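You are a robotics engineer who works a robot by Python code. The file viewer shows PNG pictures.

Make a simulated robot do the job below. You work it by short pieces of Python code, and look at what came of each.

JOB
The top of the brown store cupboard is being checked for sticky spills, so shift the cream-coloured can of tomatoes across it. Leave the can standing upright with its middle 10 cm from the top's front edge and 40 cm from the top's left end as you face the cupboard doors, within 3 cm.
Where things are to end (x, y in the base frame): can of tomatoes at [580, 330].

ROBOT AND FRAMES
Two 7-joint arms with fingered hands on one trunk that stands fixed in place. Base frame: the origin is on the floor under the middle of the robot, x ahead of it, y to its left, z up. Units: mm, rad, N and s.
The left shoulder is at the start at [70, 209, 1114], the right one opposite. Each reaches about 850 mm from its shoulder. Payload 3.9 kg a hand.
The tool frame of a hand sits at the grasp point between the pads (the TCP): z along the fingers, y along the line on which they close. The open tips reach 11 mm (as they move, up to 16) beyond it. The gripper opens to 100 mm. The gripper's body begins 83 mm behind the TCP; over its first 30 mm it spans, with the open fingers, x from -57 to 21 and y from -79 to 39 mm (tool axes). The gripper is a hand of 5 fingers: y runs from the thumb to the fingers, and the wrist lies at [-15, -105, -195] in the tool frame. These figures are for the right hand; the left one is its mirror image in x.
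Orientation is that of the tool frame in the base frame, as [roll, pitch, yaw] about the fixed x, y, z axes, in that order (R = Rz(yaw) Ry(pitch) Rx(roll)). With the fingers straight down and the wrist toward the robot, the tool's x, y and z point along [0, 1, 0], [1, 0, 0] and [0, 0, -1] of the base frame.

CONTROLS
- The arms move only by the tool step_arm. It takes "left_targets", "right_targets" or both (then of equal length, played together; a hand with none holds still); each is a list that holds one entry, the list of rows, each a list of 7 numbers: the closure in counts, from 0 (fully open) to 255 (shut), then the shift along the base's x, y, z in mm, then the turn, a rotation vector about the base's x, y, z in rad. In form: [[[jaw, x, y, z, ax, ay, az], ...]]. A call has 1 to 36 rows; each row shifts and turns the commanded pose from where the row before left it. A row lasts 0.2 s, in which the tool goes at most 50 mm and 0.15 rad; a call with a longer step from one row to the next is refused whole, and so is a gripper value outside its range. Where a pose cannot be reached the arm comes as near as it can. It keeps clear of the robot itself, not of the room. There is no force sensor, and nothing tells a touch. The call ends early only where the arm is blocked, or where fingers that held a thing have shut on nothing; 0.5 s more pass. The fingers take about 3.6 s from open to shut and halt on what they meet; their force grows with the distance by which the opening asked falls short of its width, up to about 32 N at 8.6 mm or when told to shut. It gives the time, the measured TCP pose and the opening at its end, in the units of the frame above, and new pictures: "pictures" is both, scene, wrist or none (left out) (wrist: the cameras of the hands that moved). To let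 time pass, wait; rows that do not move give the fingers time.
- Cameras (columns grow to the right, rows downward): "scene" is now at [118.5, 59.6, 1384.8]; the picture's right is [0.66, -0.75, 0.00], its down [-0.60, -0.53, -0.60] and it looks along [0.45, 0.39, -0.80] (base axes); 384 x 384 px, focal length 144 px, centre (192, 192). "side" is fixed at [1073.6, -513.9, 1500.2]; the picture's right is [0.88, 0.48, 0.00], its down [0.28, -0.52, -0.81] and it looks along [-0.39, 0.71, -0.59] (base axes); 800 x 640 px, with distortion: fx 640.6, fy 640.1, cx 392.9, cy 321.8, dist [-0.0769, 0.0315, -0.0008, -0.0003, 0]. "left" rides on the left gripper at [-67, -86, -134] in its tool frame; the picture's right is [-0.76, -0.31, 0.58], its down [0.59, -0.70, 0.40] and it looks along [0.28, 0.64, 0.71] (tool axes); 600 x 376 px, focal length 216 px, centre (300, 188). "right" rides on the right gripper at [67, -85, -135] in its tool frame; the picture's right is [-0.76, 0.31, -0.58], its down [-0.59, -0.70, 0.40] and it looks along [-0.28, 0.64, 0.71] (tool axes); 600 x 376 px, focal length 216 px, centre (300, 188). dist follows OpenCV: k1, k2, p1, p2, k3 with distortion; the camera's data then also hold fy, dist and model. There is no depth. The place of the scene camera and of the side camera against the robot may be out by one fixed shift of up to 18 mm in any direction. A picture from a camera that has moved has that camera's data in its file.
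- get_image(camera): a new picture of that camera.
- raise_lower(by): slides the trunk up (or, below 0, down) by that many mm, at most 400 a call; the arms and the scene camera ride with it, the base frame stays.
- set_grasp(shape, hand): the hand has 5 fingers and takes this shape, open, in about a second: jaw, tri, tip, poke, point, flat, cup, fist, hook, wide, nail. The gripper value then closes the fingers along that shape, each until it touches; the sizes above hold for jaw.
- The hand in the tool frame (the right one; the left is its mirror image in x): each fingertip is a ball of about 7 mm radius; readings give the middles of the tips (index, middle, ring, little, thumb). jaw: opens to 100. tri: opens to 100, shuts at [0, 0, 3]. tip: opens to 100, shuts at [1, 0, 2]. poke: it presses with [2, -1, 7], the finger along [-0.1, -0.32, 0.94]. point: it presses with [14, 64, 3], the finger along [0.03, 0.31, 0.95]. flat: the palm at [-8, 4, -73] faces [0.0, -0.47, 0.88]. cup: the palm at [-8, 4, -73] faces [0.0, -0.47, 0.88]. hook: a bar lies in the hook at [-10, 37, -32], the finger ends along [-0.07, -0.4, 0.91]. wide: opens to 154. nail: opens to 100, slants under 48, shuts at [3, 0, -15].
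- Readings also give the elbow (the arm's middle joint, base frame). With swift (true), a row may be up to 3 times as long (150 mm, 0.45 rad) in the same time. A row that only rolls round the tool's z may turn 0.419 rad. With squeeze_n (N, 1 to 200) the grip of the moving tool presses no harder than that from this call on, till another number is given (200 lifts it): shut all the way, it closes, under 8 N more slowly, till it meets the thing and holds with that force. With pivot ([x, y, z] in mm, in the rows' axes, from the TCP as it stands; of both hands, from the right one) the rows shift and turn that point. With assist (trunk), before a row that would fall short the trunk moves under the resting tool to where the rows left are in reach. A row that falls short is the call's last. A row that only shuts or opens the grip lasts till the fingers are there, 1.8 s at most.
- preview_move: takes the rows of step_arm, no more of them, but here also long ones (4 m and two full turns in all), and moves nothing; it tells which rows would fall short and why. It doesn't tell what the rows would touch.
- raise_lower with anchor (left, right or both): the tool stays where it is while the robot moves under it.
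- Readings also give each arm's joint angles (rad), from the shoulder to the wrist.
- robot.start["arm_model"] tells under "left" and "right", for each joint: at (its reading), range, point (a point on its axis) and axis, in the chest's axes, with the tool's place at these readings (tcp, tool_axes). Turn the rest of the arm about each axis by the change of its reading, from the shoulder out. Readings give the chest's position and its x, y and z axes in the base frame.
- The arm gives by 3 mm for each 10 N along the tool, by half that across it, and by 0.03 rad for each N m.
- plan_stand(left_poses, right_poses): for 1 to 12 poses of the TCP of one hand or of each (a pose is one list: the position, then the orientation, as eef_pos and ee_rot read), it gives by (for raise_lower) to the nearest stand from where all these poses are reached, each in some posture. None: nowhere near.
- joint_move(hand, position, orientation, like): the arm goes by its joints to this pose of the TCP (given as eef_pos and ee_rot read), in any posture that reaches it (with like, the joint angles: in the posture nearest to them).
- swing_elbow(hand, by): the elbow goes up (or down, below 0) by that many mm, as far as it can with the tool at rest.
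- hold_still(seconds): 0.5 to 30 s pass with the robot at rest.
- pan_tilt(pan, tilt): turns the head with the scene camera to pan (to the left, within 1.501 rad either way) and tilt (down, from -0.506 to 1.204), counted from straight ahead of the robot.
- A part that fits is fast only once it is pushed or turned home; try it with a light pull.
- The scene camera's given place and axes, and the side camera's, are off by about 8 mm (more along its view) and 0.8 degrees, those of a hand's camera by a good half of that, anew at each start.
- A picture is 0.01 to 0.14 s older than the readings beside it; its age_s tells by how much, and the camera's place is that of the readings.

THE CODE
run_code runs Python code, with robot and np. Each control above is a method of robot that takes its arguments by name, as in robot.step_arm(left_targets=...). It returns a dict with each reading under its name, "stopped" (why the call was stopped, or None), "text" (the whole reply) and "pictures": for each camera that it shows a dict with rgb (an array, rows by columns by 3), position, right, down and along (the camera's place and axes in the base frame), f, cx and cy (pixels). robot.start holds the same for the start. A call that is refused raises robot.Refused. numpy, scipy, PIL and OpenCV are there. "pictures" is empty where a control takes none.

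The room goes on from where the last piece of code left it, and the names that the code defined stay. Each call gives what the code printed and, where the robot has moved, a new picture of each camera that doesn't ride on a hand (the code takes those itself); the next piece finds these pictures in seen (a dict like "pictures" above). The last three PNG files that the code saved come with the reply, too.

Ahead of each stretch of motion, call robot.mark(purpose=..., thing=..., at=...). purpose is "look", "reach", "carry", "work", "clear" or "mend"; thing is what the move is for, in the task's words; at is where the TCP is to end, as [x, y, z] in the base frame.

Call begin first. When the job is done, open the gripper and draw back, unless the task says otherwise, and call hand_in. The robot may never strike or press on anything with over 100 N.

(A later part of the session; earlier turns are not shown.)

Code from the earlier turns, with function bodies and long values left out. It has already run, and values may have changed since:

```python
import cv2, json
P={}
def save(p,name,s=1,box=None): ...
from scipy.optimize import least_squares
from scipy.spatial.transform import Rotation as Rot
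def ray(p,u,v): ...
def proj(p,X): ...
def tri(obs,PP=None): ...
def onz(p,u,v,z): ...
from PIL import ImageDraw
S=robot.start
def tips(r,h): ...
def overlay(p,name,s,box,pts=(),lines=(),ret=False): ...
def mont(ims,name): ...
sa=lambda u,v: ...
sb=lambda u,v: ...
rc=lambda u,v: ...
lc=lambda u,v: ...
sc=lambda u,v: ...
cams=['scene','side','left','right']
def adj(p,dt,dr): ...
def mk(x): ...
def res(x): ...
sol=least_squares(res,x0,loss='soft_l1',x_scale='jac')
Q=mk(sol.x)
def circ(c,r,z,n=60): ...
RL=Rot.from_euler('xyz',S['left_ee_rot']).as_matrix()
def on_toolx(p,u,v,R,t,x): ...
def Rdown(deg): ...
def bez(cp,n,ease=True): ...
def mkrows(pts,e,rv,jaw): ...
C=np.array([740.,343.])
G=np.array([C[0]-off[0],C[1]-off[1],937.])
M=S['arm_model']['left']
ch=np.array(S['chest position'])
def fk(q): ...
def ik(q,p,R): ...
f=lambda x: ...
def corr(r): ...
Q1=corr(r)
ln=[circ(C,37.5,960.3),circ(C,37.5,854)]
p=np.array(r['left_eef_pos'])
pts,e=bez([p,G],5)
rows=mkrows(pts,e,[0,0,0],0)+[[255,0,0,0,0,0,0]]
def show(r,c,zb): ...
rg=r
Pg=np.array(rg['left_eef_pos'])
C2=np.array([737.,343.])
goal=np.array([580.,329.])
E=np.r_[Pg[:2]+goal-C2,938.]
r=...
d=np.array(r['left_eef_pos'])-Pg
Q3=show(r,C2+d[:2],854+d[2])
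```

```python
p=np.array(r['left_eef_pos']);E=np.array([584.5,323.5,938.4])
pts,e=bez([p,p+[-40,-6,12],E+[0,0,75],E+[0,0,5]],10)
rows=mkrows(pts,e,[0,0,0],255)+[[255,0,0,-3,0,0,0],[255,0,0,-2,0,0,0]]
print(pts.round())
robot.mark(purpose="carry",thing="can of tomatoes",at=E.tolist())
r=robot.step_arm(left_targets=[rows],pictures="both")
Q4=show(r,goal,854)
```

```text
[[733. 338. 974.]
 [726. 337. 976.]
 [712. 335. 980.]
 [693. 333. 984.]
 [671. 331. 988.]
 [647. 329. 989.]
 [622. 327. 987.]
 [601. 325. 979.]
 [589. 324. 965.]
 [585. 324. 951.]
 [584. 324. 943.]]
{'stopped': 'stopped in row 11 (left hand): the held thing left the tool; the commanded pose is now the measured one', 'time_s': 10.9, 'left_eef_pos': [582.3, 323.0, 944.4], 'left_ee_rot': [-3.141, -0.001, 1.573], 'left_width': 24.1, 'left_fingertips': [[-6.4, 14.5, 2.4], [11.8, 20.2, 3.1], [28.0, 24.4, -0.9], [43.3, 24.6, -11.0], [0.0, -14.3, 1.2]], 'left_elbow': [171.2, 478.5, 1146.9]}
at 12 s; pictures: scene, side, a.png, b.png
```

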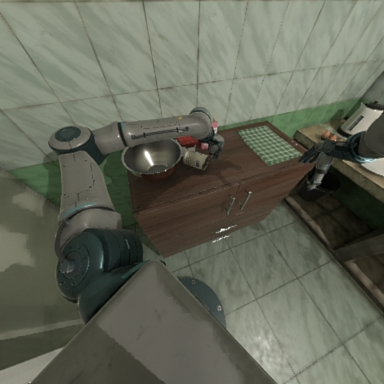

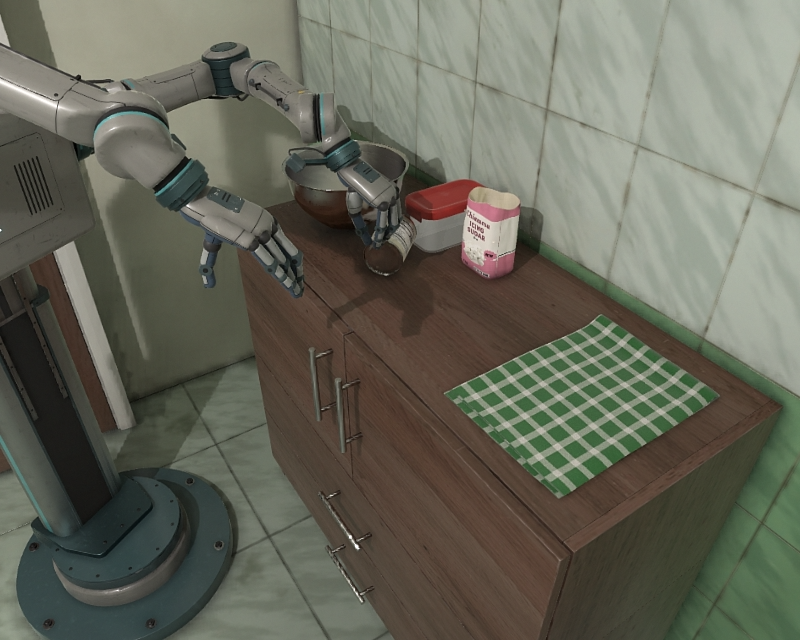

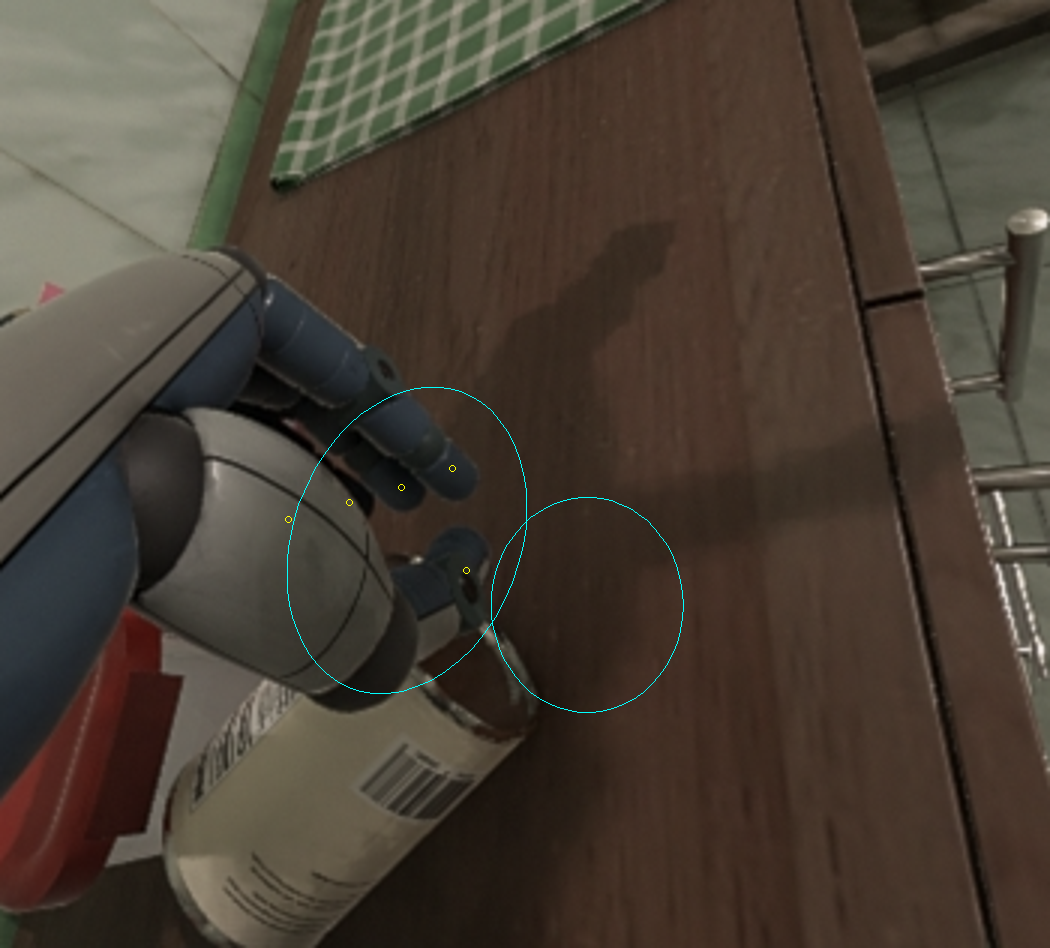

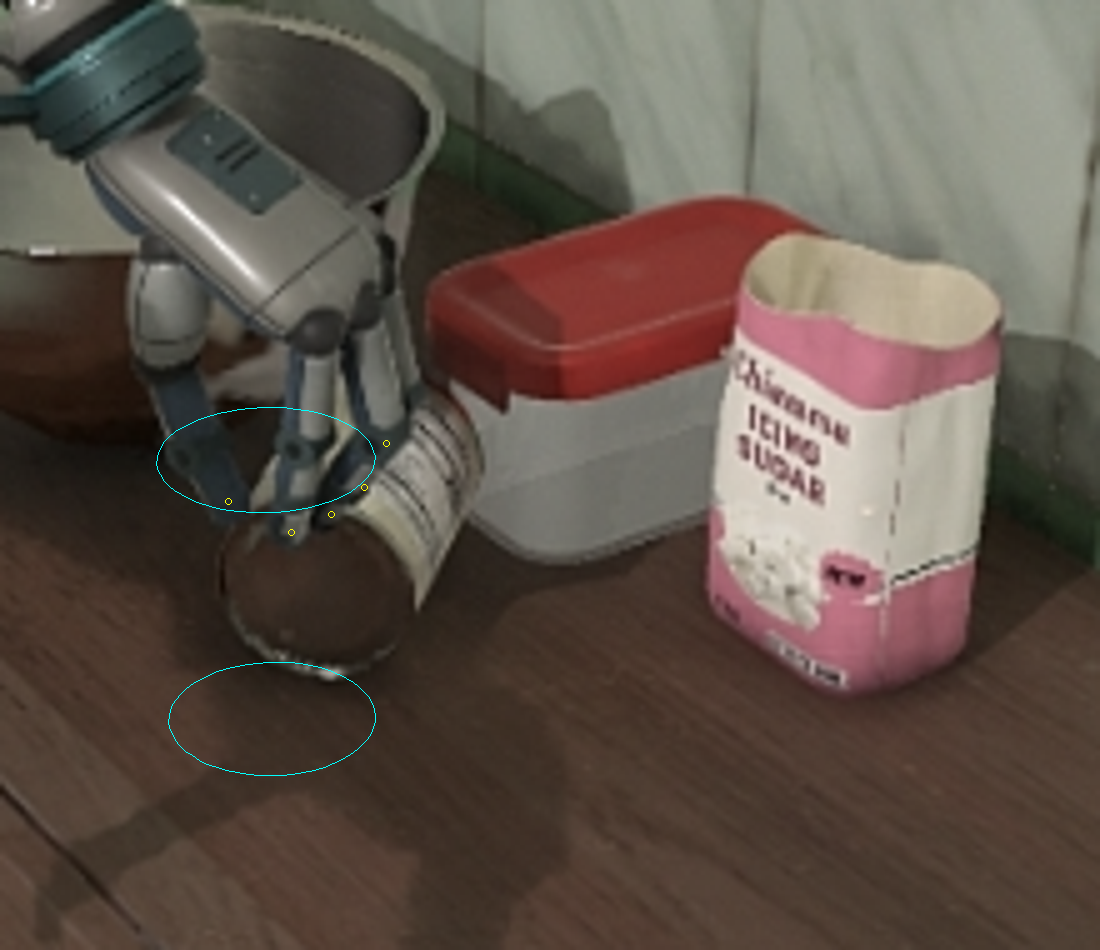

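```python
def snap(r):
    rr=dict(r);rr['pictures']={}
    for c in cams:
        g=robot.get_image(camera=c);rr['pictures'][c]=g['pictures'][c]
    print(g['text'])
    return corr(rr)
Q5=snap(r)
overlay(Q5['left'],'a.png',2,(0,0,600,376))
overlay(Q5['side'],'b.png',7,(330,170,480,300))
mont([overlay(Q5['scene'],'',8,(150,110,240,190),ret=True),overlay(Q5['right'],'',4,(0,0,200,160),ret=True)],'c.png')
```

```text
taken
at 12 s; pictures: a.png, b.png, c.png
```

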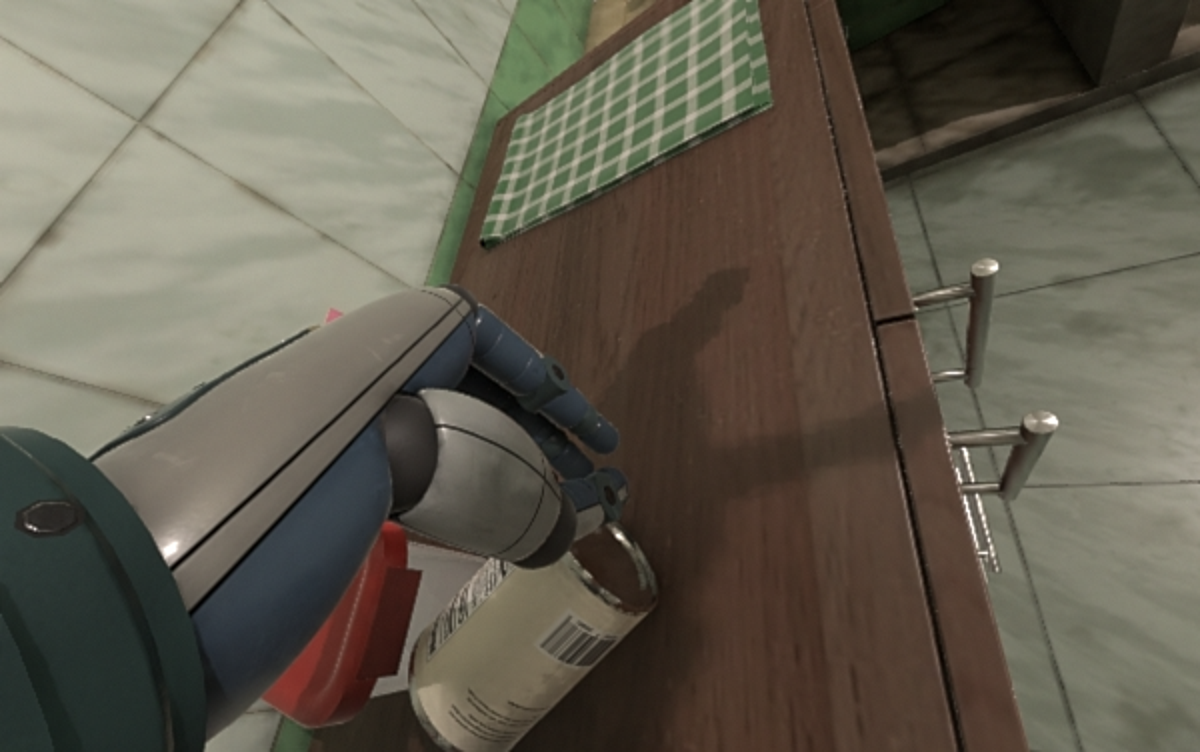

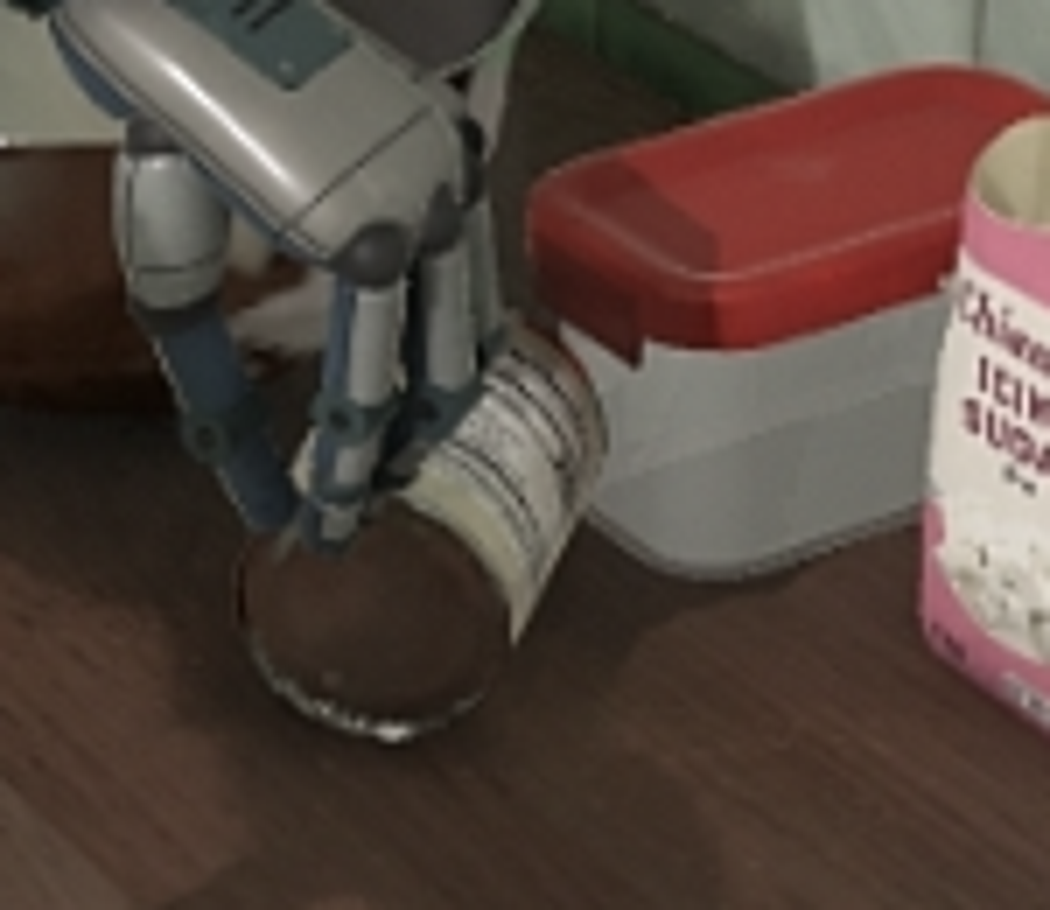

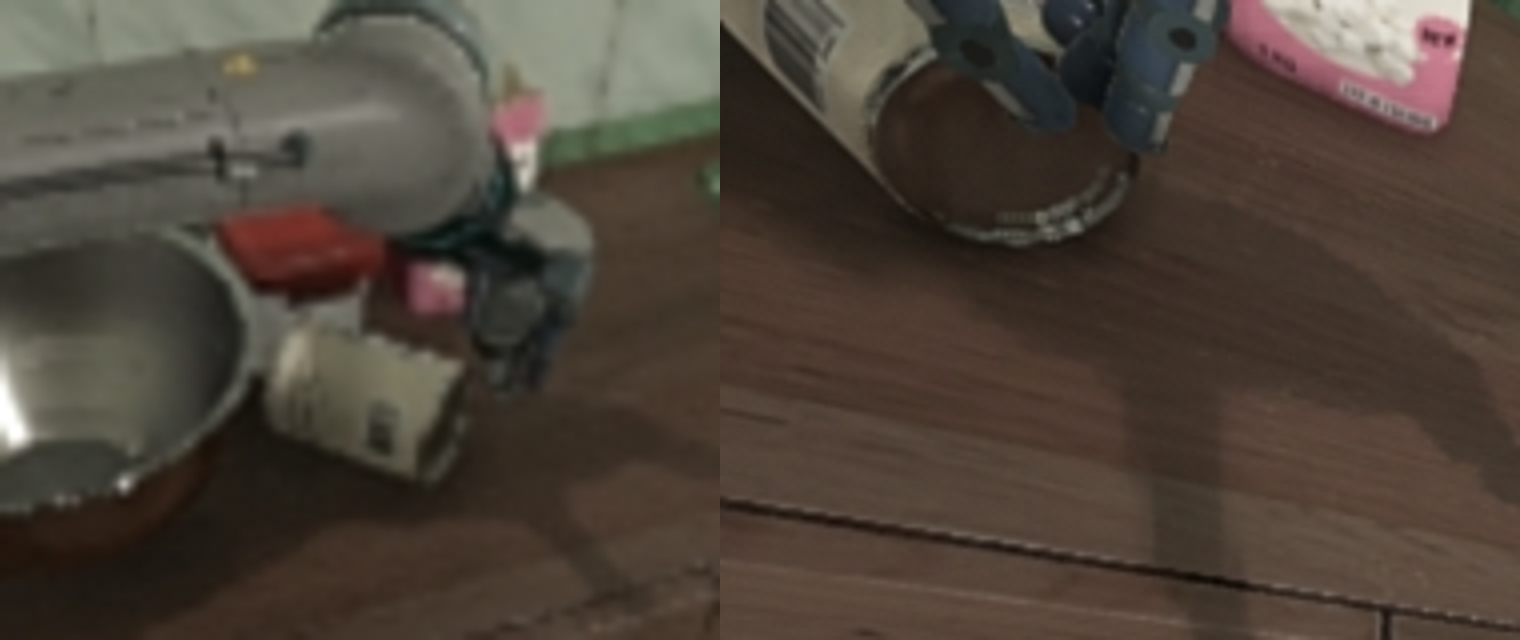

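```python
def ring(c,a,r,n=400):
    a=np.array(a,float);a/=np.linalg.norm(a);u=np.cross(a,[0.01,0.02,1.]) if abs(a[2])<.9 else np.cross(a,[1.,0,0]);u/=np.linalg.norm(u);v=np.cross(a,u);t=np.linspace(0,2*np.pi,n)
    return np.array(c)+r*(np.outer(np.cos(t),u)+np.outer(np.sin(t),v))
def ax(az,el): return np.array([np.cos(el)*np.cos(az),np.cos(el)*np.sin(az),np.sin(el)])
def sd(p,X,uv):
    h=cv2.convexHull(proj(p,X).astype(np.float32));return cv2.pointPolygonTest(h,(float(uv[0]),float(uv[1])),True)
def fitcan(Qx,foot,lid,sil,x0,r=37.2,Lc=107):
    def f(x):
        a=x[3:]/np.linalg.norm(x[3:]);F=ring(x[:3],a,r);Tt=ring(x[:3]+Lc*a,a,r)
        return [sd(Qx[c],F,uv) for c,uv in foot]+[sd(Qx[c],Tt,uv) for c,uv in lid]+[sd(Qx[c],np.vstack([F,Tt]),uv) for c,uv in sil]+[np.linalg.norm(x[3:])-100]
    def jac(x): 
        f0=np.array(f(x));return np.stack([(np.array(f(x+.2*np.eye(6)[i]))-f0)/.2 for i in range(6)],1)
    s=least_squares(f,x0,jac=jac,loss='soft_l1');print(np.round(s.fun,1));return s.x[:3],s.x[3:]/np.linalg.norm(s.x[3:])
s7=lambda u,v:('side',(330+u/7,170+v/7));l2=lambda u,v:('left',(u/2,v/2));r4=lambda u,v:('right',((u-720)/4,v/4));s8=lambda u,v:('scene',(150+u/8,110+v/8))
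foot=[s7(237,600),s7(280,697),s7(390,742),s7(485,703),s7(514,630),s7(465,535),s7(400,497),l2(657,590),l2(640,613),l2(600,595),l2(572,560),l2(630,537),r4(866,110),r4(890,195),r4(1000,247),r4(1100,222),r4(1140,165),r4(905,55)]
lid=[s7(608,435),s7(580,362),s7(530,318),l2(409,680),l2(420,725),l2(420,638),s8(267,400),s8(285,342)]
sil=[s7(560,550),l2(580,682),l2(520,742),l2(470,580),r4(750,35),r4(820,120),s8(350,462),s8(390,339)]
B,a=fitcan(Q5,foot,lid,sil,np.array([580,380,890,-20,98,0.]));print(B,a,B+107*a,np.degrees(np.arctan2(a[1],a[0])))
ln=[ring(B,a,37.2),ring(B+107*a,a,37.2)]
overlay(Q5['left'],'a.png',4,(100,200,400,376),lines=ln)
mont([overlay(Q5['side'],'',4,(270,130,530,300),lines=ln,ret=True)],'b.png')
d=np.abs(Q5['side']['rgb'].astype(int)-P['side']['rgb'].astype(int)).clip(0,80)*3
save({'rgb':d},'c.png',4,(270,130,530,300))
```

```text
[ 0.3 -0.4 -0.4 -0.2 -0.6 -0.1  0.  -0.6 -1.5 -1.8  0.7 -0.4  0.6  0.2
 -1.3 -1.9 -2.2 -0.7 -0.7 -0.9 -1.2 -0.3 -1.9  0.6  0.2  0.1  0.3 -1.2
 -1.   0.1  4.2  1.3 -0.2 -0.9 -0. ]
[578.57082933 364.28379033 888.68361911] [-0.23963004  0.97075457 -0.01459506] [552.93041496 468.15452891 887.12194763] 103.86621257041803
at 12 s; pictures: a.png, b.png, c.png
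```

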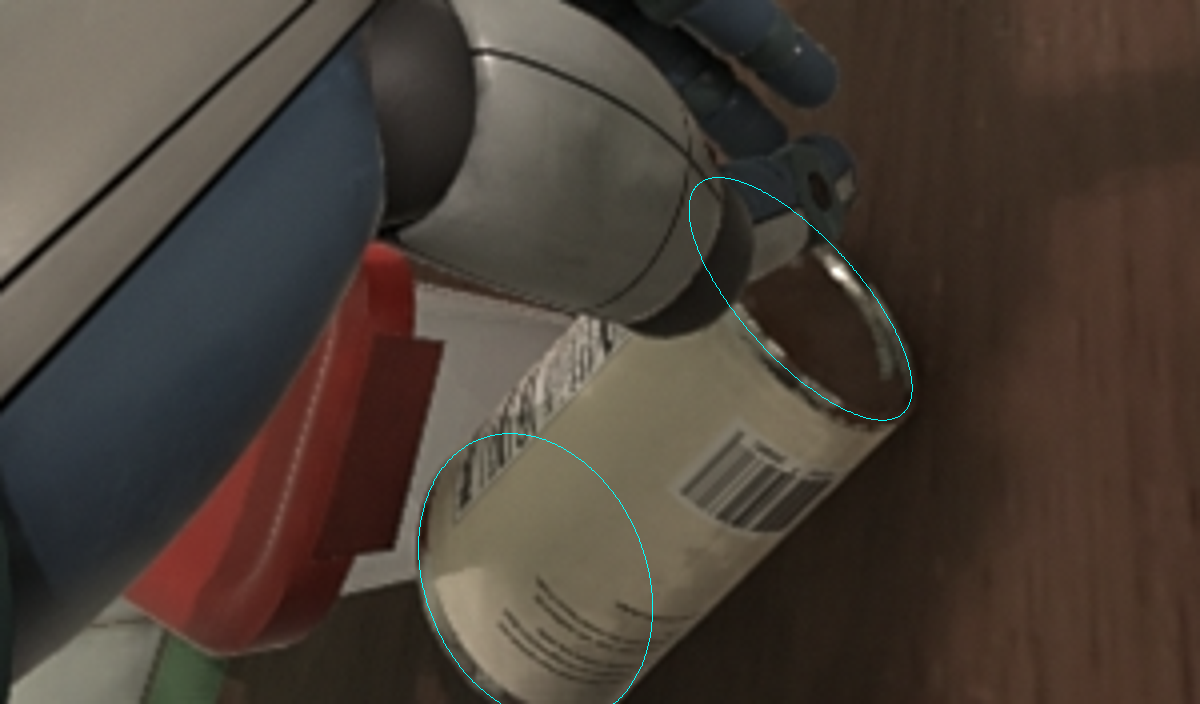

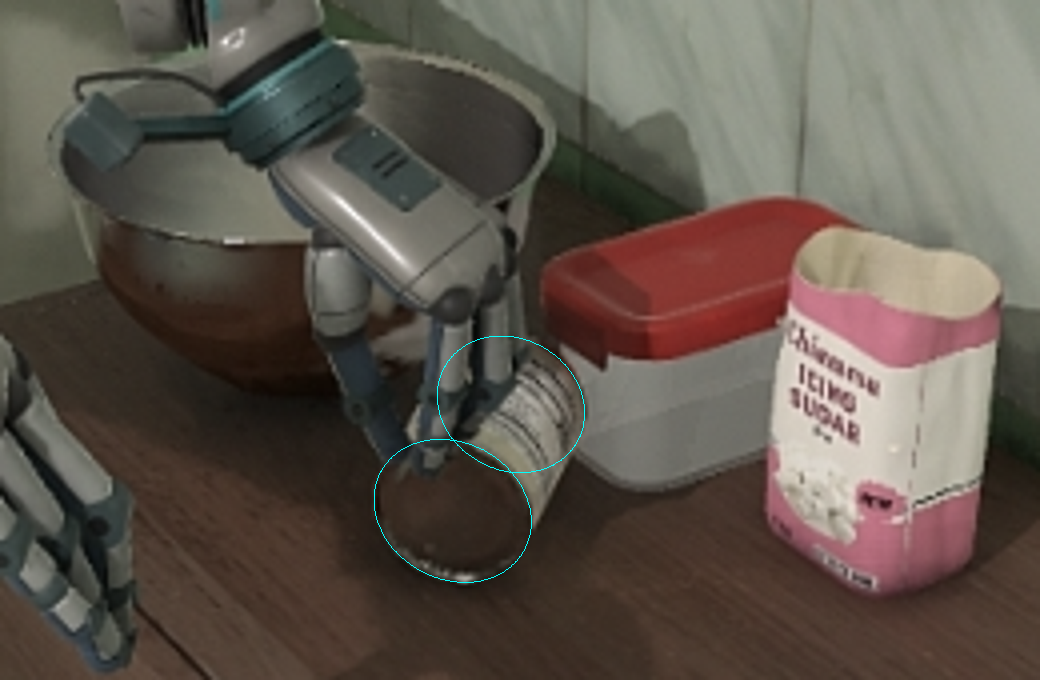

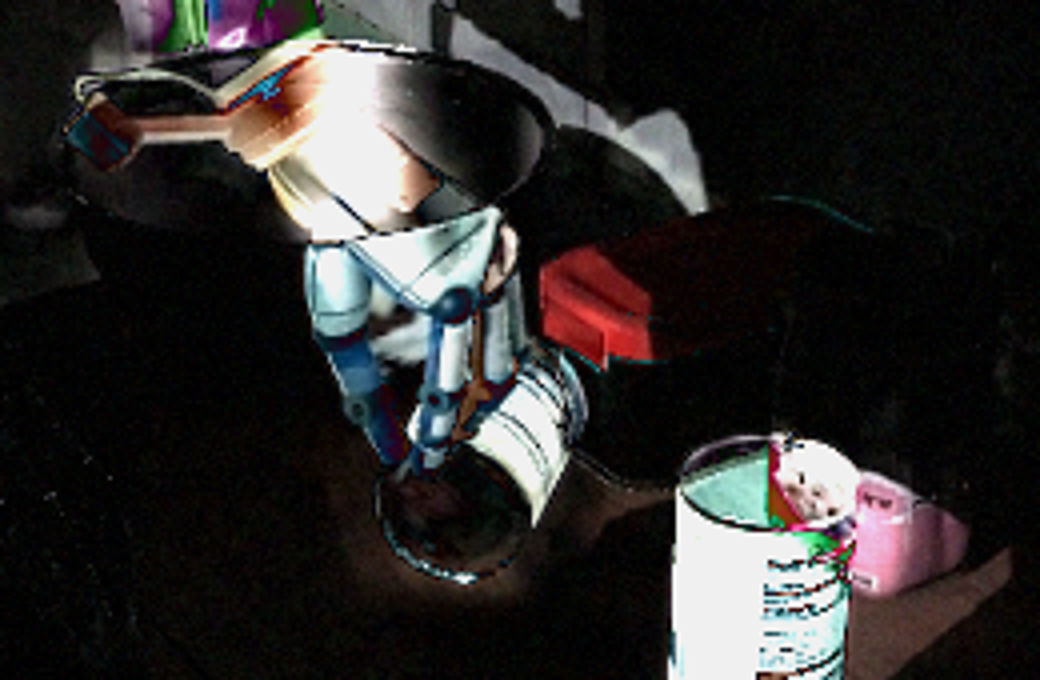

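```python
print('box lid outline (left cam)',[tuple(onz(Q['left'],u/2,v/2,948)[:2]) for u,v in[(603,300),(632,246),(740,248),(754,275),(724,330),(700,335),(615,318)]])
print('box lid outline (side)',[tuple(onz(Q['side'],390+u/6,170+v/6,948)[:2]) for u,v in[(92,170),(130,135),(420,58),(490,62),(200,250),(260,255),(460,190)]])
print('lid z check',tri({'side':(390+186/6,170+317/6),'left':(421/2,571/2)},{'side':Q['side'],'left':Q5['left']}),tri({'side':(390+97/6,170+258/6),'left':(396/2,675/2)},{'side':Q['side'],'left':Q5['left']}),tri({'side':(390+186/6,170+260/6),'left':(387/2,568/2)},{'side':Q['side'],'left':Q5['left']}))
print('bag top',[tuple(onz(Q['left'],320+u/7,v/7,1000)[:2]) for u,v in[(95,655),(245,628),(348,392),(210,425)]],[tuple(onz(Q['side'],390+u/6,170+v/6,1000)[:2]) for u,v in[(470,160),(530,100),(780,190),(700,238)]])
qn=np.array(r['left_joint angles']);print(qn,r['chest position'],r['trunk travel left (down, up)'])
B=np.array([578.6,364.5,889.]);az=np.radians(103.9);a=ax(az,0)
def frame(x,z):
    x=np.array(x,float);z=np.array(z,float);return np.stack([x,np.cross(z,x),z],1)
Rm=frame(-a,[0,0,-1]);Gm=B+68*a-Rm@[0,-4,-14];print(Gm)
rng=np.random.default_rng(0);RG=np.array(M['range'])
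def sols(p,R,dz=0,n=25):
    out=[]
    for i in range(n):
        q=rng.uniform(RG[:,0],RG[:,1])
        for k in range(2): q=ik(q,p-[0,0,dz],R)
        t,Rr,J=fk(q)
        if np.linalg.norm(t+[0,0,dz]-p)<1 and Rot.from_matrix(Rr@R.T).magnitude()<.01: out.append((q,J[3]+[0,0,dz]))
    return sorted(out,key=lambda s:(np.sign(s[0][5]),s[1][2]))
for dz in(0,80):
    print('grasp dz',dz)
    for q,el in sols(Gm,Rm,dz): print(q.round(2),el.round())
for ps in (20,60):
    Rf=frame([0,0,-1],ax(np.radians(ps),0));pf=np.r_[goal,853+68]-Rf@[0,-4,-14];print('place',ps)
    for q,el in sols(pf,Rf,0,15): print(q.round(2),el.round())
```

```text
box lid outline (left cam) [(np.float64(635.4), np.float64(629.5)), (np.float64(702.3), np.float64(591.9)), (np.float64(637.6), np.float64(464.2)), (np.float64(599.2), np.float64(453.9)), (np.float64(548.1), np.float64(486.0)), (np.float64(549.8), np.float64(509.5)), (np.float64(603.1), np.float64(610.3))]
box lid outline (side) [(np.float64(556.3), np.float64(493.1)), (np.float64(555.1), np.float64(522.1)), (np.float64(614.1), np.float64(622.8)), (np.float64(636.3), np.float64(631.2)), (np.float64(611.8), np.float64(459.2)), (np.float64(629.6), np.float64(465.0)), (np.float64(666.0), np.float64(536.1))]
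lid z check (array([606.6, 461. , 922.2]), [0.4, 0.4]) (array([563.4, 483.2, 922.4]), [0.3, 0.3]) (array([606.4, 460.6, 942.6]), [0.0, 0.0])
bag top [(np.float64(704.8), np.float64(517.8)), (np.float64(686.3), np.float64(471.8)), (np.float64(761.8), np.float64(437.5)), (np.float64(781.2), np.float64(478.6))] [(np.float64(700.1), np.float64(456.0)), (np.float64(699.7), np.float64(502.8)), (np.float64(786.5), np.float64(480.9)), (np.float64(776.8), np.float64(440.9))]
[ 2.016  1.292  1.134  1.836 -1.508 -1.157  0.951] [-0.1, 1.5, 1114.1] [-756.0, 84.0]
[558.38162719 429.54780858 875.        ]
grasp dz 0
grasp dz 80
place 20
[ 0.28  0.59  2.56  1.83  2.86 -1.99 -2.63] [162. 356. 881.]
[ 0.28  0.59  2.56  1.83  2.86 -1.99 -2.63] [162. 356. 881.]
[ 0.28  0.59  2.56  1.83  2.86 -1.99 -2.63] [162. 356. 881.]
[ 0.28  0.59  2.56  1.83  2.86 -1.99 -2.63] [162. 356. 881.]
[ 1.95  0.43  0.42  1.83 -0.19  2.3   0.22] [ 328.  320. 1187.]
[ 2.08 -0.19 -0.01  1.83  0.68  1.66  0.89] [ 332.  157. 1225.]
[ 2.08 -0.15  0.01  1.83  0.64  1.7   0.86] [ 333.  167. 1225.]
[ 2.08 -0.13  0.02  1.83  0.62  1.71  0.85] [ 334.  171. 1226.]
[ 2.07 -0.12  0.03  1.83  0.6   1.73  0.84] [ 334.  174. 1226.]
place 60
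[ 1.79 -0.4  -0.29  1.16 -0.38 -1.9  -1.67] [ 338.  105. 1145.]
[ 1.78  0.06  0.36  1.16 -0.66 -2.54 -1.18] [ 358.  216. 1145.]
[ 1.82 -0.11  0.12  1.16 -0.6  -2.26 -1.38] [ 354.  175. 1155.]
[ 1.82 -0.13  0.09  1.16 -0.59 -2.23 -1.4 ] [ 354.  170. 1155.]
[ 1.75  0.11  0.44  1.16  0.28  2.65 -0.16] [ 358.  229. 1140.]
[ 1.79  0.03  0.32  1.16  0.54  2.48 -0.02] [ 357.  210. 1148.]
[1.79 0.02 0.3  1.16 0.58 2.46 0.  ] [ 357.  206. 1149.]
[ 1.81 -0.06  0.19  1.16  0.78  2.33  0.09] [ 356.  188. 1153.]
at 12 s; pictures: none, as the robot has not moved
```

```python
class Arm:
    def __init__(s,h):
        m=S['arm_model'][h];s.q0=np.array(m['at']);s.ax=np.array(m['axis']);s.ax/=np.linalg.norm(s.ax,axis=1)[:,None];s.pt=np.array(m['point']);s.rg=np.array(m['range']);s.tcp=np.array(m['tcp']);s.R=Rot.from_matrix(np.array(m['tool_axes']).T).as_matrix()
        s.K=np.array([[[0,-a[2],a[1]],[a[2],0,-a[0]],[-a[1],a[0],0]] for a in s.ax]);s.K2=s.K@s.K
    def fk(s,q,dz=0):
        q=np.atleast_2d(q);n=len(q);R=np.tile(np.eye(3),(n,1,1));t=np.tile(ch+[0,0,dz],(n,1));J=[];A=[]
        for i in range(7):
            J.append(R@s.pt[i]+t);A.append(R@s.ax[i]);d=(q[:,i]-s.q0[i])[:,None,None]
            Ri=np.eye(3)+np.sin(d)*s.K[i]+(1-np.cos(d))*s.K2[i]
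            t=t+np.einsum('nij,nj->ni',R,s.pt[i]-Ri@s.pt[i]);R=R@Ri
        return R@s.tcp+t,R@s.R,np.stack(J,1),np.stack(A,1)
    def ik(s,q,p,R,dz=0,it=60,m=0.03):
        q=np.atleast_2d(q).copy()
        for k in range(it):
            t,Rr,J,A=s.fk(q,dz);e=np.c_[(p-t)/300,Rot.from_matrix(R@Rr.transpose(0,2,1)).as_rotvec()]
            er=np.linalg.norm(e,axis=1)
            if er.max()<1e-4: break
            Jm=np.concatenate([np.cross(A,t[:,None]-J)/300,A],2).transpose(0,2,1)
            dq=(Jm.transpose(0,2,1)@np.linalg.solve(Jm@Jm.transpose(0,2,1)+.002*np.eye(6),e[:,:,None]))[:,:,0]
            dq*=np.minimum(1,.4/(np.abs(dq).max(1)+1e-9))[:,None]
            q=np.clip(q+dq,s.rg[:,0]+m,s.rg[:,1]-m)
        return q,er
    def all(s,p,R,dz=0,n=120):
        q,er=s.ik(rng.uniform(s.rg[:,0],s.rg[:,1],(n,7)),p,R,dz,90);return q[er<.003]
AL,AR=Arm('left'),Arm('right')
for nm,A_,xs in(('left rev',AL,-1),('right',AR,1)):
  for dz in((0,80) if xs<0 else (-60,0)):
    for beta in(-15,0,10,20):
        o=[]
        for phi in(-20,0,20,40):
            R=frame(xs*a,[0,0,-1]);R=Rot.from_rotvec(R[:,0]*np.radians(beta)).as_matrix()@R
            R=Rot.from_rotvec(R[:,1]*xs*np.radians(phi)).as_matrix()@R   # phi>0: wrist toward the foot
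            o.append(len(A_.all(B+60*a-R@[0,-4,-14],R,dz)))
        print(nm,dz,beta,o)
for dz in(0,80):
  for pos in([570,400,875],[560,320,875],[500,350,875],[680,260,875]):
    print(dz,pos,'L',[th for th in range(-180,180,15) if len(AL.all(np.array(pos),Rdown(th).as_matrix(),dz,60))],'R',[th for th in range(-180,180,15) if len(AR.all(np.array(pos),Rdown(th).as_matrix(),dz,60))])
```

```text
left rev 0 -15 [0, 0, 0, 0]
left rev 0 0 [0, 0, 0, 0]
left rev 0 10 [28, 40, 50, 50]
left rev 0 20 [37, 49, 53, 61]
left rev 80 -15 [0, 0, 0, 0]
left rev 80 0 [0, 0, 0, 0]
left rev 80 10 [43, 37, 46, 0]
left rev 80 20 [39, 43, 49, 63]
right -60 -15 [0, 0, 0, 0]
right -60 0 [0, 0, 0, 0]
right -60 10 [0, 0, 0, 0]
right -60 20 [0, 0, 0, 0]
right 0 -15 [0, 0, 0, 0]
right 0 0 [0, 0, 0, 0]
right 0 10 [0, 0, 0, 0]
right 0 20 [0, 0, 0, 0]
0 [570, 400, 875] L [-105, -90, -75, -60, -45, -30, -15, 0, 15, 30, 45, 60, 75, 90, 105, 120, 135, 150, 165] R []
0 [560, 320, 875] L [-180, -165, -150, -135, -120, -105, -90, -75, -60, -45, -30, -15, 0, 15, 30, 45, 60, 75, 90, 105, 120, 135, 150, 165] R []
0 [500, 350, 875] L [-180, -165, -150, -135, -120, -105, -90, -75, -60, -45, -30, -15, 0, 15, 30, 45, 60, 75, 90, 105, 120, 135, 150, 165] R []
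0 [680, 260, 875] L [-75, -60, -45, -30, -15, 0, 15, 30, 45, 60, 75, 90, 105] R []
80 [570, 400, 875] L [-105, -90, -75, -60, -45, -30, -15, 0, 15, 30, 45, 60, 75, 90, 105, 120, 135, 150, 165] R []
80 [560, 320, 875] L [-180, -165, -150, -135, -120, -105, -90, -75, -60, -45, -30, -15, 0, 15, 30, 45, 60, 75, 90, 105, 120, 135, 150, 165] R []
80 [500, 350, 875] L [-180, -165, -150, -135, -120, -105, -90, -75, -60, -45, -30, -15, 0, 15, 30, 45, 60, 75, 90, 105, 120, 135, 150, 165] R []
80 [680, 260, 875] L [-60, -45, -30, -15, 0, 15, 30, 45, 60, 75, 90] R []
at 12 s; pictures: none, as the robot has not moved
```

```python
def seg(p,q,r1,r2,n=7): 
    t=np.linspace(0,1,n)[:,None];return np.c_[np.array(p)*(1-t)+np.array(q)*t,r1*(1-t)+r2*t]
def hand(w=100):
    k=(100-w)/2;H={}
    H['thumb']=np.vstack([seg((0,-58+k,3),(0,-62+.8*k,-20),9,10),seg((0,-62+.8*k,-20),(-3,-50+.4*k,-49),10,12),seg((-3,-50+.4*k,-49),(-5,-34,-94),13,14)])
    F=[]
    for t,p,m in[((-6,55-k,1),(-8,40-.4*k,-37),(-10,27,-79)),((11,57.5-k,4),(11,57-.4*k,-41),(12,30,-80)),((29,58-k,0),(30,45-.4*k,-38),(32,25,-78)),((42,54-k,-21+.4*k),(45,33-.4*k,-50),(47,12,-78))]:
        F+=[seg(t,p,7,9.5),seg(p,m,9.5,11)]
    H['fingers']=np.vstack(F)
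    H['palm']=np.vstack([seg((x,20,-82),(15+(x-18)*.7,-52,-127),14,18) for x in(-8,8,26,44)])
    H['flange']=np.vstack([np.c_[ring(np.array([15,-72,-151])+s*np.array([0,.6,.8]),[0,.6,.8],34,24),np.full(24,8)] for s in(-10,0,10)])
    H['wrist']=np.array([[15,-105,-195,55.]])
    H['cam']=np.vstack([[[-70,-92,-141,22.]],seg((-67,-86,-140),(-20,-78,-158),12,12),seg((-78,-105,-160),(-25,-95,-175),8,8)])
    return H
BOX=np.array([[548,487],[603,453],[636,462],[703,592],[636,631],[548,515]],np.float32)
BAG=np.array([[684,468],[762,435],[790,445],[792,492],[706,525]],np.float32)
TOP=np.array([[175,413],[1045,-61],[1260,331],[390,805]],np.float32)
def prism(X,poly,z):
    d=np.array([-cv2.pointPolygonTest(poly,(float(x),float(y)),True) for x,y in X[:,:2]]);h=X[:,2]-z
    return np.where((d>0)&(h>0),np.hypot(d,h),np.maximum(d,h))
def bowl(X):
    rr=np.hypot(X[:,0]-402,X[:,1]-528);h=X[:,2]-976
    return np.where(h>0,np.hypot(np.maximum(rr-129,0),h),np.minimum(np.hypot(rr-129,h),np.hypot(rr,h*.93)-122))
OB={'bowl':bowl,'box':lambda X:prism(X,BOX,950),'bag':lambda X:prism(X,BAG,1005),'top':lambda X:prism(X,TOP,853)}
def candist(X,B,a):
    s=(X-B)@a;rr=np.linalg.norm(X-B-np.outer(s,a),axis=1)-36.7;h=np.maximum(-s,s-107)
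    return np.where((rr>0)&(h>0),np.hypot(rr,h),np.maximum(rr,h))
def clear(p,R,w=100,can=None,extra=None):
    H=hand(w);o={};ob=dict(OB)
    if extra is not None:H['CAN']=extra
    if can is not None: ob['can']=lambda X:candist(X,*can)
    for n,f in ob.items():
        o[n]=min((round(float((f(h[:,:3]@R.T+p)-h[:,3]).min())),k) for k,h in H.items())
    return o
pn=np.array(r['left_eef_pos']);Rn=Rot.from_euler('xyz',r['left_ee_rot']).as_matrix()
def drawhand(p_,box,s,p,R,w):
    im=overlay(p_,'',s,box,ret=True);d=ImageDraw.Draw(im)
    for k,h in hand(w).items():
        X=h[:,:3]@R.T+p;uv=(proj(p_,X)-box[:2])*s;rad=h[:,3]*p_['f']/((X-p_['position'])@p_['along'])*s
        for (u,v),q_ in zip(uv,rad): d.ellipse((u-q_,v-q_,u+q_,v+q_),outline='yellow')
    return im
drawhand(Q3['side'],(350,70,530,300),4,np.array([733.1,337.6,973.9]),Rn,70).save('a.png')
def grasp(s,beta,phi,d,yo=-4):
    R=frame(-a,[0,0,-1]);R=Rot.from_rotvec(R[:,0]*np.radians(beta)).as_matrix()@R
    R=Rot.from_rotvec(R[:,1]*np.radians(phi)).as_matrix()@R   # phi>0: wrist toward the lid
    return B+s*a-R@[0,yo,-d],R
for s_,be,ph,d_ in[(68,8,0,14),(68,10,0,12),(68,10,6,12),(68,12,6,10),(66,10,10,11),(70,10,4,12)]:
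    p,R=grasp(s_,be,ph,d_);qs=AL.all(p,R,0);qs=qs[qs[:,5]<0]
    print((s_,be,ph,d_),p.round(),clear(p,R,100,(B,a)),len(qs),qs[:,3].mean().round(2) if len(qs) else '')
p,R=grasp(68,10,5,12);qs=AL.all(p,R,0)
for q in qs[np.argsort(qs[:,2])][::2]: print(q.round(2),AL.fk(q)[2][0,3].round())
```

```text
(68, 8, 0, 14) [560. 430. 875.] {'bowl': (23, 'fingers'), 'box': (-3, 'thumb'), 'bag': (41, 'wrist'), 'top': (3, 'fingers'), 'can': (3, 'fingers')} 13 0.64
(68, 10, 0, 12) [560. 430. 876.] {'bowl': (21, 'fingers'), 'box': (-2, 'thumb'), 'bag': (49, 'wrist'), 'top': (3, 'fingers'), 'can': (4, 'fingers')} 9 0.73
(68, 10, 6, 12) [561. 429. 877.] {'bowl': (16, 'fingers'), 'box': (-5, 'thumb'), 'bag': (47, 'wrist'), 'top': (4, 'fingers'), 'can': (4, 'fingers')} 14 0.7
(68, 12, 6, 10) [561. 429. 878.] {'bowl': (15, 'fingers'), 'box': (-4, 'thumb'), 'bag': (54, 'wrist'), 'top': (4, 'fingers'), 'can': (5, 'fingers')} 13 0.79
(66, 10, 10, 11) [561. 426. 878.] {'bowl': (14, 'fingers'), 'box': (-6, 'thumb'), 'bag': (47, 'wrist'), 'top': (6, 'fingers'), 'can': (4, 'fingers')} 6 0.68
(70, 10, 4, 12) [560. 431. 877.] {'bowl': (16, 'fingers'), 'box': (-6, 'thumb'), 'bag': (47, 'wrist'), 'top': (3, 'fingers'), 'can': (4, 'fingers')} 14 0.71
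[ 1.45  0.03 -1.77  0.71 -2.77  2.83 -1.83] [ 355.  247. 1083.]
[ 1.46  0.02 -1.72  0.71  2.81 -2.78 -2.48] [ 356.  247. 1087.]
[ 1.56  0.02 -1.49  0.71  2.38 -2.56 -2.66] [ 357.  246. 1107.]
[ 1.57  0.02 -1.46  0.71 -2.83  2.54 -1.56] [ 357.  246. 1110.]
[ 1.57  0.02 -1.46  0.71 -2.83  2.54 -1.56] [ 357.  246. 1110.]
[ 1.57  0.02 -1.46  0.71 -2.83  2.54 -1.56] [ 357.  246. 1110.]
[ 1.88  0.22 -0.55  0.71  2.83  2.11 -1.07] [ 342.  288. 1173.]
[ 1.89  0.24 -0.5   0.71  1.08 -2.1  -2.74] [ 341.  292. 1175.]
[ 1.92  0.3  -0.33  0.71  2.63  2.08 -0.97] [ 335.  305. 1180.]
[ 1.94  0.43 -0.02  0.71  2.31  2.07 -0.85] [ 325.  330. 1181.]
[ 1.94  0.45  0.04  0.71  2.26  2.08 -0.84] [ 323.  334. 1180.]
[ 1.94  0.46  0.07  0.71  2.23  2.08 -0.83] [ 322.  337. 1179.]
[ 1.93  0.51  0.19  0.71  2.1   2.1  -0.8 ] [ 318.  346. 1177.]
[ 1.91  0.57  0.36  0.71  1.92  2.13 -0.77] [ 313.  357. 1171.]
[ 1.9   0.59  0.41  0.71  0.22 -2.14 -2.42] [ 311.  360. 1168.]
[ 1.89  0.61  0.48  0.71  1.8   2.16 -0.75] [ 310.  364. 1166.]
[ 1.87  0.64  0.59  0.71  1.69  2.19 -0.74] [ 307.  370. 1160.]
[ 1.82  0.69  0.75  0.71 -0.01 -2.24 -2.27] [ 303.  377. 1152.]
[ 1.74  0.74  1.01  0.71  1.27  2.34 -0.76] [ 299.  386. 1137.]
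[ 1.69  0.76  1.16  0.71 -0.21 -2.4  -2.1 ] [ 297.  389. 1128.]
[ 1.6   0.78  1.39  0.71  0.87  2.51 -0.84] [ 295.  392. 1114.]
[ 1.52  0.78  1.59  0.71  0.64  2.62 -0.92] [ 294.  393. 1102.]
[ 1.51  0.78  1.6   0.71 -0.35 -2.63 -1.9 ] [ 294.  393. 1101.]
[ 1.47  0.78  1.69  0.71  0.51  2.68 -0.97] [ 294.  392. 1096.]
[ 1.4   0.77  1.88  0.71 -0.37 -2.83 -1.71] [ 295.  390. 1084.]
at 12 s; pictures: a.png
```

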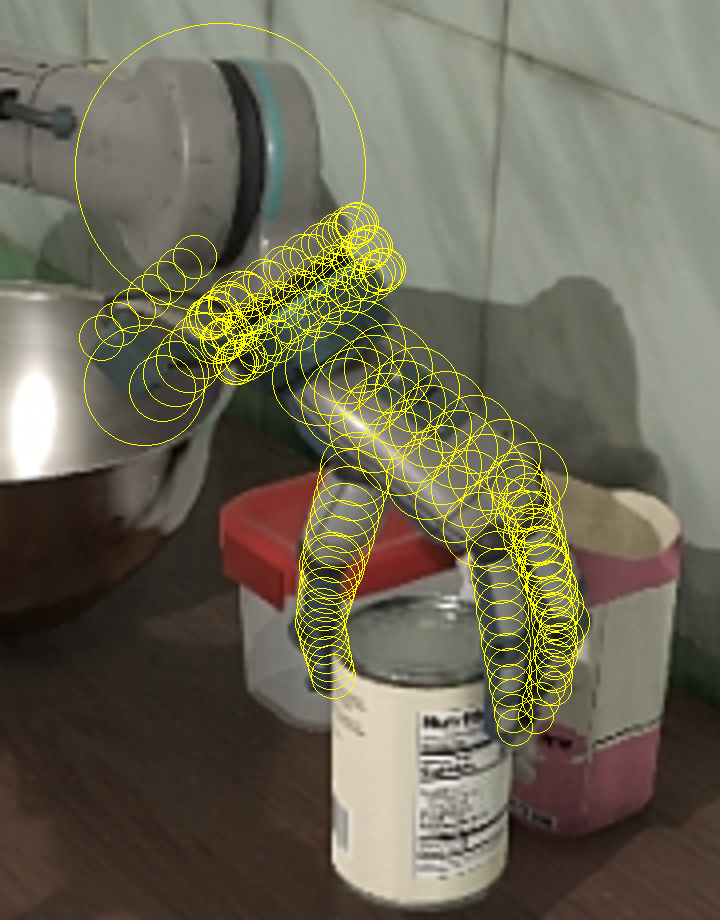

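```python
from scipy.spatial.transform import Slerp
BOX[:]=np.array([[551,488],[607,458],[634,463],[703,592],[636,631],[549,515]],np.float32)
_h=hand
def hand(w=100):
    H=_h(w);H['flange']=np.vstack([np.c_[ring(np.array([15,-66,-143])+s*np.array([0,.6,.8]),[0,.6,.8],33,24),np.full(24,8)] for s in(-14,0,12)]);H['wrist'][0,3]=48;return H
SG,BE,PH,DG,YO=59,9,6,13,-4
Gm,Rm=grasp(SG,BE,PH,DG,YO);print(Gm,clear(Gm,Rm,100,(B,a)))
def armclear(q):
    J=AL.fk(q)[2][0];X=np.vstack([seg(J[1],J[3],50,55),seg(J[3],J[5],55,45,12)])
    return {n:round(float((f(X[:,:3])-X[:,3]).min())) for n,f in OB.items()}
# approach: up, turn clockwise, then in over the can from its foot side
pre=Gm-Rm[:,2]*78-a*22
N=26;u=np.linspace(0,1,N+1)
def trap(u,k=.15):
    v=np.minimum(1,np.minimum((u[1:]+u[:-1])/2/k,(1-(u[1:]+u[:-1])/2)/k));s=np.r_[0,np.cumsum(v)];return s/s[-1]
ee=trap(u)
ptsA,_=bez([pn,pn+[0,-8,70],pre+[5,-40,70],pre],N,ease=False)
th=np.radians(103.9+90-360);Rflat=Rot.from_rotvec([0,0,th])*Rot.from_matrix(Rn)
tilt=(Rflat.inv()*Rot.from_matrix(Rm)).as_rotvec()
RsA=[(Rot.from_rotvec([0,0,th*k])*Rot.from_matrix(Rn)*Rot.from_rotvec(tilt*min(1,k*1.25))).as_matrix() for k in ee]
q=qn.copy()
for i,(p,R) in enumerate(zip(ptsA,RsA)):
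    q,er=AL.ik(q,p,R);c=clear(p,R,min(100,max(5,5+(i-1)*6)),(B,a))
    if i%2==0 or i<4: print(i,p.round(),q[0].round(2),er.round(3),{k:v[0] for k,v in c.items()},min(armclear(q).values()))
ptsB,_=bez([pre,Gm-Rm[:,2]*30-a*10,Gm],6)
for p in ptsB:
    q,er=AL.ik(q,p,Rm);print(p.round(),q[0].round(2),er.round(3),clear(p,Rm,100,(B,a)),min(armclear(q).values()))
qg=q.copy()
```

```text
[562.88120415 419.98997616 875.60465229] {'bowl': (24, 'fingers'), 'box': (8, 'thumb'), 'bag': (48, 'flange'), 'top': (4, 'fingers'), 'can': (3, 'fingers')}
0 [582. 323. 944.] [ 2.02  1.29  1.13  1.84 -1.51 -1.16  0.96] [0.] {'bowl': 102, 'box': 86, 'bag': 118, 'top': 79, 'can': 15} 118
1 [582. 322. 950.] [ 2.03  1.29  1.14  1.83 -1.48 -1.17  0.93] [0.] {'bowl': 107, 'box': 88, 'bag': 119, 'top': 85, 'can': 20} 122
2 [582. 322. 956.] [ 2.03  1.29  1.15  1.82 -1.44 -1.17  0.85] [0.] {'bowl': 111, 'box': 89, 'bag': 120, 'top': 91, 'can': 28} 125
3 [582. 322. 962.] [ 2.03  1.29  1.17  1.8  -1.36 -1.16  0.71] [0.] {'bowl': 113, 'box': 91, 'bag': 121, 'top': 97, 'can': 37} 127
4 [581. 322. 967.] [ 2.03  1.29  1.19  1.76 -1.26 -1.16  0.53] [0.] {'bowl': 109, 'box': 95, 'bag': 121, 'top': 103, 'can': 44} 129
6 [580. 324. 979.] [ 2.    1.27  1.23  1.65 -1.02 -1.21  0.14] [0.] {'bowl': 101, 'box': 108, 'bag': 125, 'top': 114, 'can': 50} 133
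8 [578. 329. 989.] [ 1.98  1.22  1.27  1.53 -0.79 -1.33 -0.18] [0.] {'bowl': 93, 'box': 115, 'bag': 133, 'top': 124, 'can': 57} 137
10 [574. 336. 997.] [ 1.95  1.17  1.31  1.41 -0.6  -1.51 -0.45] [0.] {'bowl': 85, 'box': 104, 'bag': 144, 'top': 131, 'can': 64} 139
12 [ 570.  346. 1001.] [ 1.92  1.11  1.34  1.28 -0.44 -1.71 -0.67] [0.] {'bowl': 76, 'box': 90, 'bag': 139, 'top': 134, 'can': 68} 139
14 [ 566.  357. 1000.] [ 1.89  1.05  1.36  1.16 -0.3  -1.91 -0.86] [0.] {'bowl': 71, 'box': 74, 'bag': 123, 'top': 131, 'can': 67} 138
16 [563. 367. 995.] [ 1.86  0.98  1.37  1.05 -0.2  -2.12 -1.02] [0.] {'bowl': 72, 'box': 59, 'bag': 107, 'top': 125, 'can': 65} 136
18 [560. 376. 988.] [ 1.83  0.93  1.38  0.97 -0.11 -2.31 -1.18] [0.] {'bowl': 78, 'box': 48, 'bag': 94, 'top': 117, 'can': 62} 134
20 [558. 384. 980.] [ 1.81  0.88  1.38  0.9  -0.04 -2.49 -1.32] [0.] {'bowl': 71, 'box': 41, 'bag': 86, 'top': 108, 'can': 56} 131
22 [557. 391. 971.] [ 1.79  0.83  1.36  0.84  0.05 -2.69 -1.45] [0.] {'bowl': 50, 'box': 39, 'bag': 81, 'top': 100, 'can': 52} 129
24 [555. 398. 962.] [ 1.78  0.81  1.35  0.82  0.09 -2.81 -1.55] [0.] {'bowl': 34, 'box': 38, 'bag': 80, 'top': 90, 'can': 44} 126
26 [554. 404. 952.] [ 1.75  0.81  1.37  0.82  0.06 -2.83 -1.61] [0.] {'bowl': 25, 'box': 33, 'bag': 78, 'top': 80, 'can': 36} 120
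[554. 404. 952.] [ 1.75  0.81  1.37  0.82  0.06 -2.83 -1.61] [0.] {'bowl': (25, 'fingers'), 'box': (33, 'thumb'), 'bag': (78, 'thumb'), 'top': (80, 'fingers'), 'can': (36, 'thumb')} 120
[555. 405. 945.] [ 1.72  0.81  1.4   0.81  0.02 -2.82 -1.63] [0.] {'bowl': (24, 'fingers'), 'box': (30, 'thumb'), 'bag': (77, 'thumb'), 'top': (73, 'fingers'), 'can': (31, 'thumb')} 114
[557. 408. 931.] [ 1.67  0.8   1.46  0.79 -0.05 -2.79 -1.67] [0.] {'bowl': (21, 'fingers'), 'box': (26, 'thumb'), 'bag': (74, 'thumb'), 'top': (59, 'fingers'), 'can': (22, 'thumb')} 104
[559. 411. 914.] [ 1.61  0.79  1.52  0.77 -0.13 -2.76 -1.72] [0.] {'bowl': (19, 'fingers'), 'box': (20, 'thumb'), 'bag': (70, 'thumb'), 'top': (42, 'fingers'), 'can': (13, 'thumb')} 90
[561. 415. 896.] [ 1.55  0.78  1.58  0.73 -0.21 -2.72 -1.78] [0.] {'bowl': (18, 'fingers'), 'box': (13, 'thumb'), 'bag': (61, 'flange'), 'top': (25, 'fingers'), 'can': (9, 'thumb')} 73
[562. 418. 883.] [ 1.51  0.76  1.62  0.69 -0.28 -2.69 -1.83] [0.] {'bowl': (22, 'palm'), 'box': (10, 'thumb'), 'bag': (52, 'flange'), 'top': (11, 'fingers'), 'can': (6, 'fingers')} 60
[563. 420. 876.] [ 1.49  0.75  1.64  0.67 -0.31 -2.68 -1.86] [0.] {'bowl': (24, 'fingers'), 'box': (8, 'thumb'), 'bag': (48, 'flange'), 'top': (4, 'fingers'), 'can': (3, 'fingers')} 53
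at 12 s; pictures: none, as the robot has not moved
```

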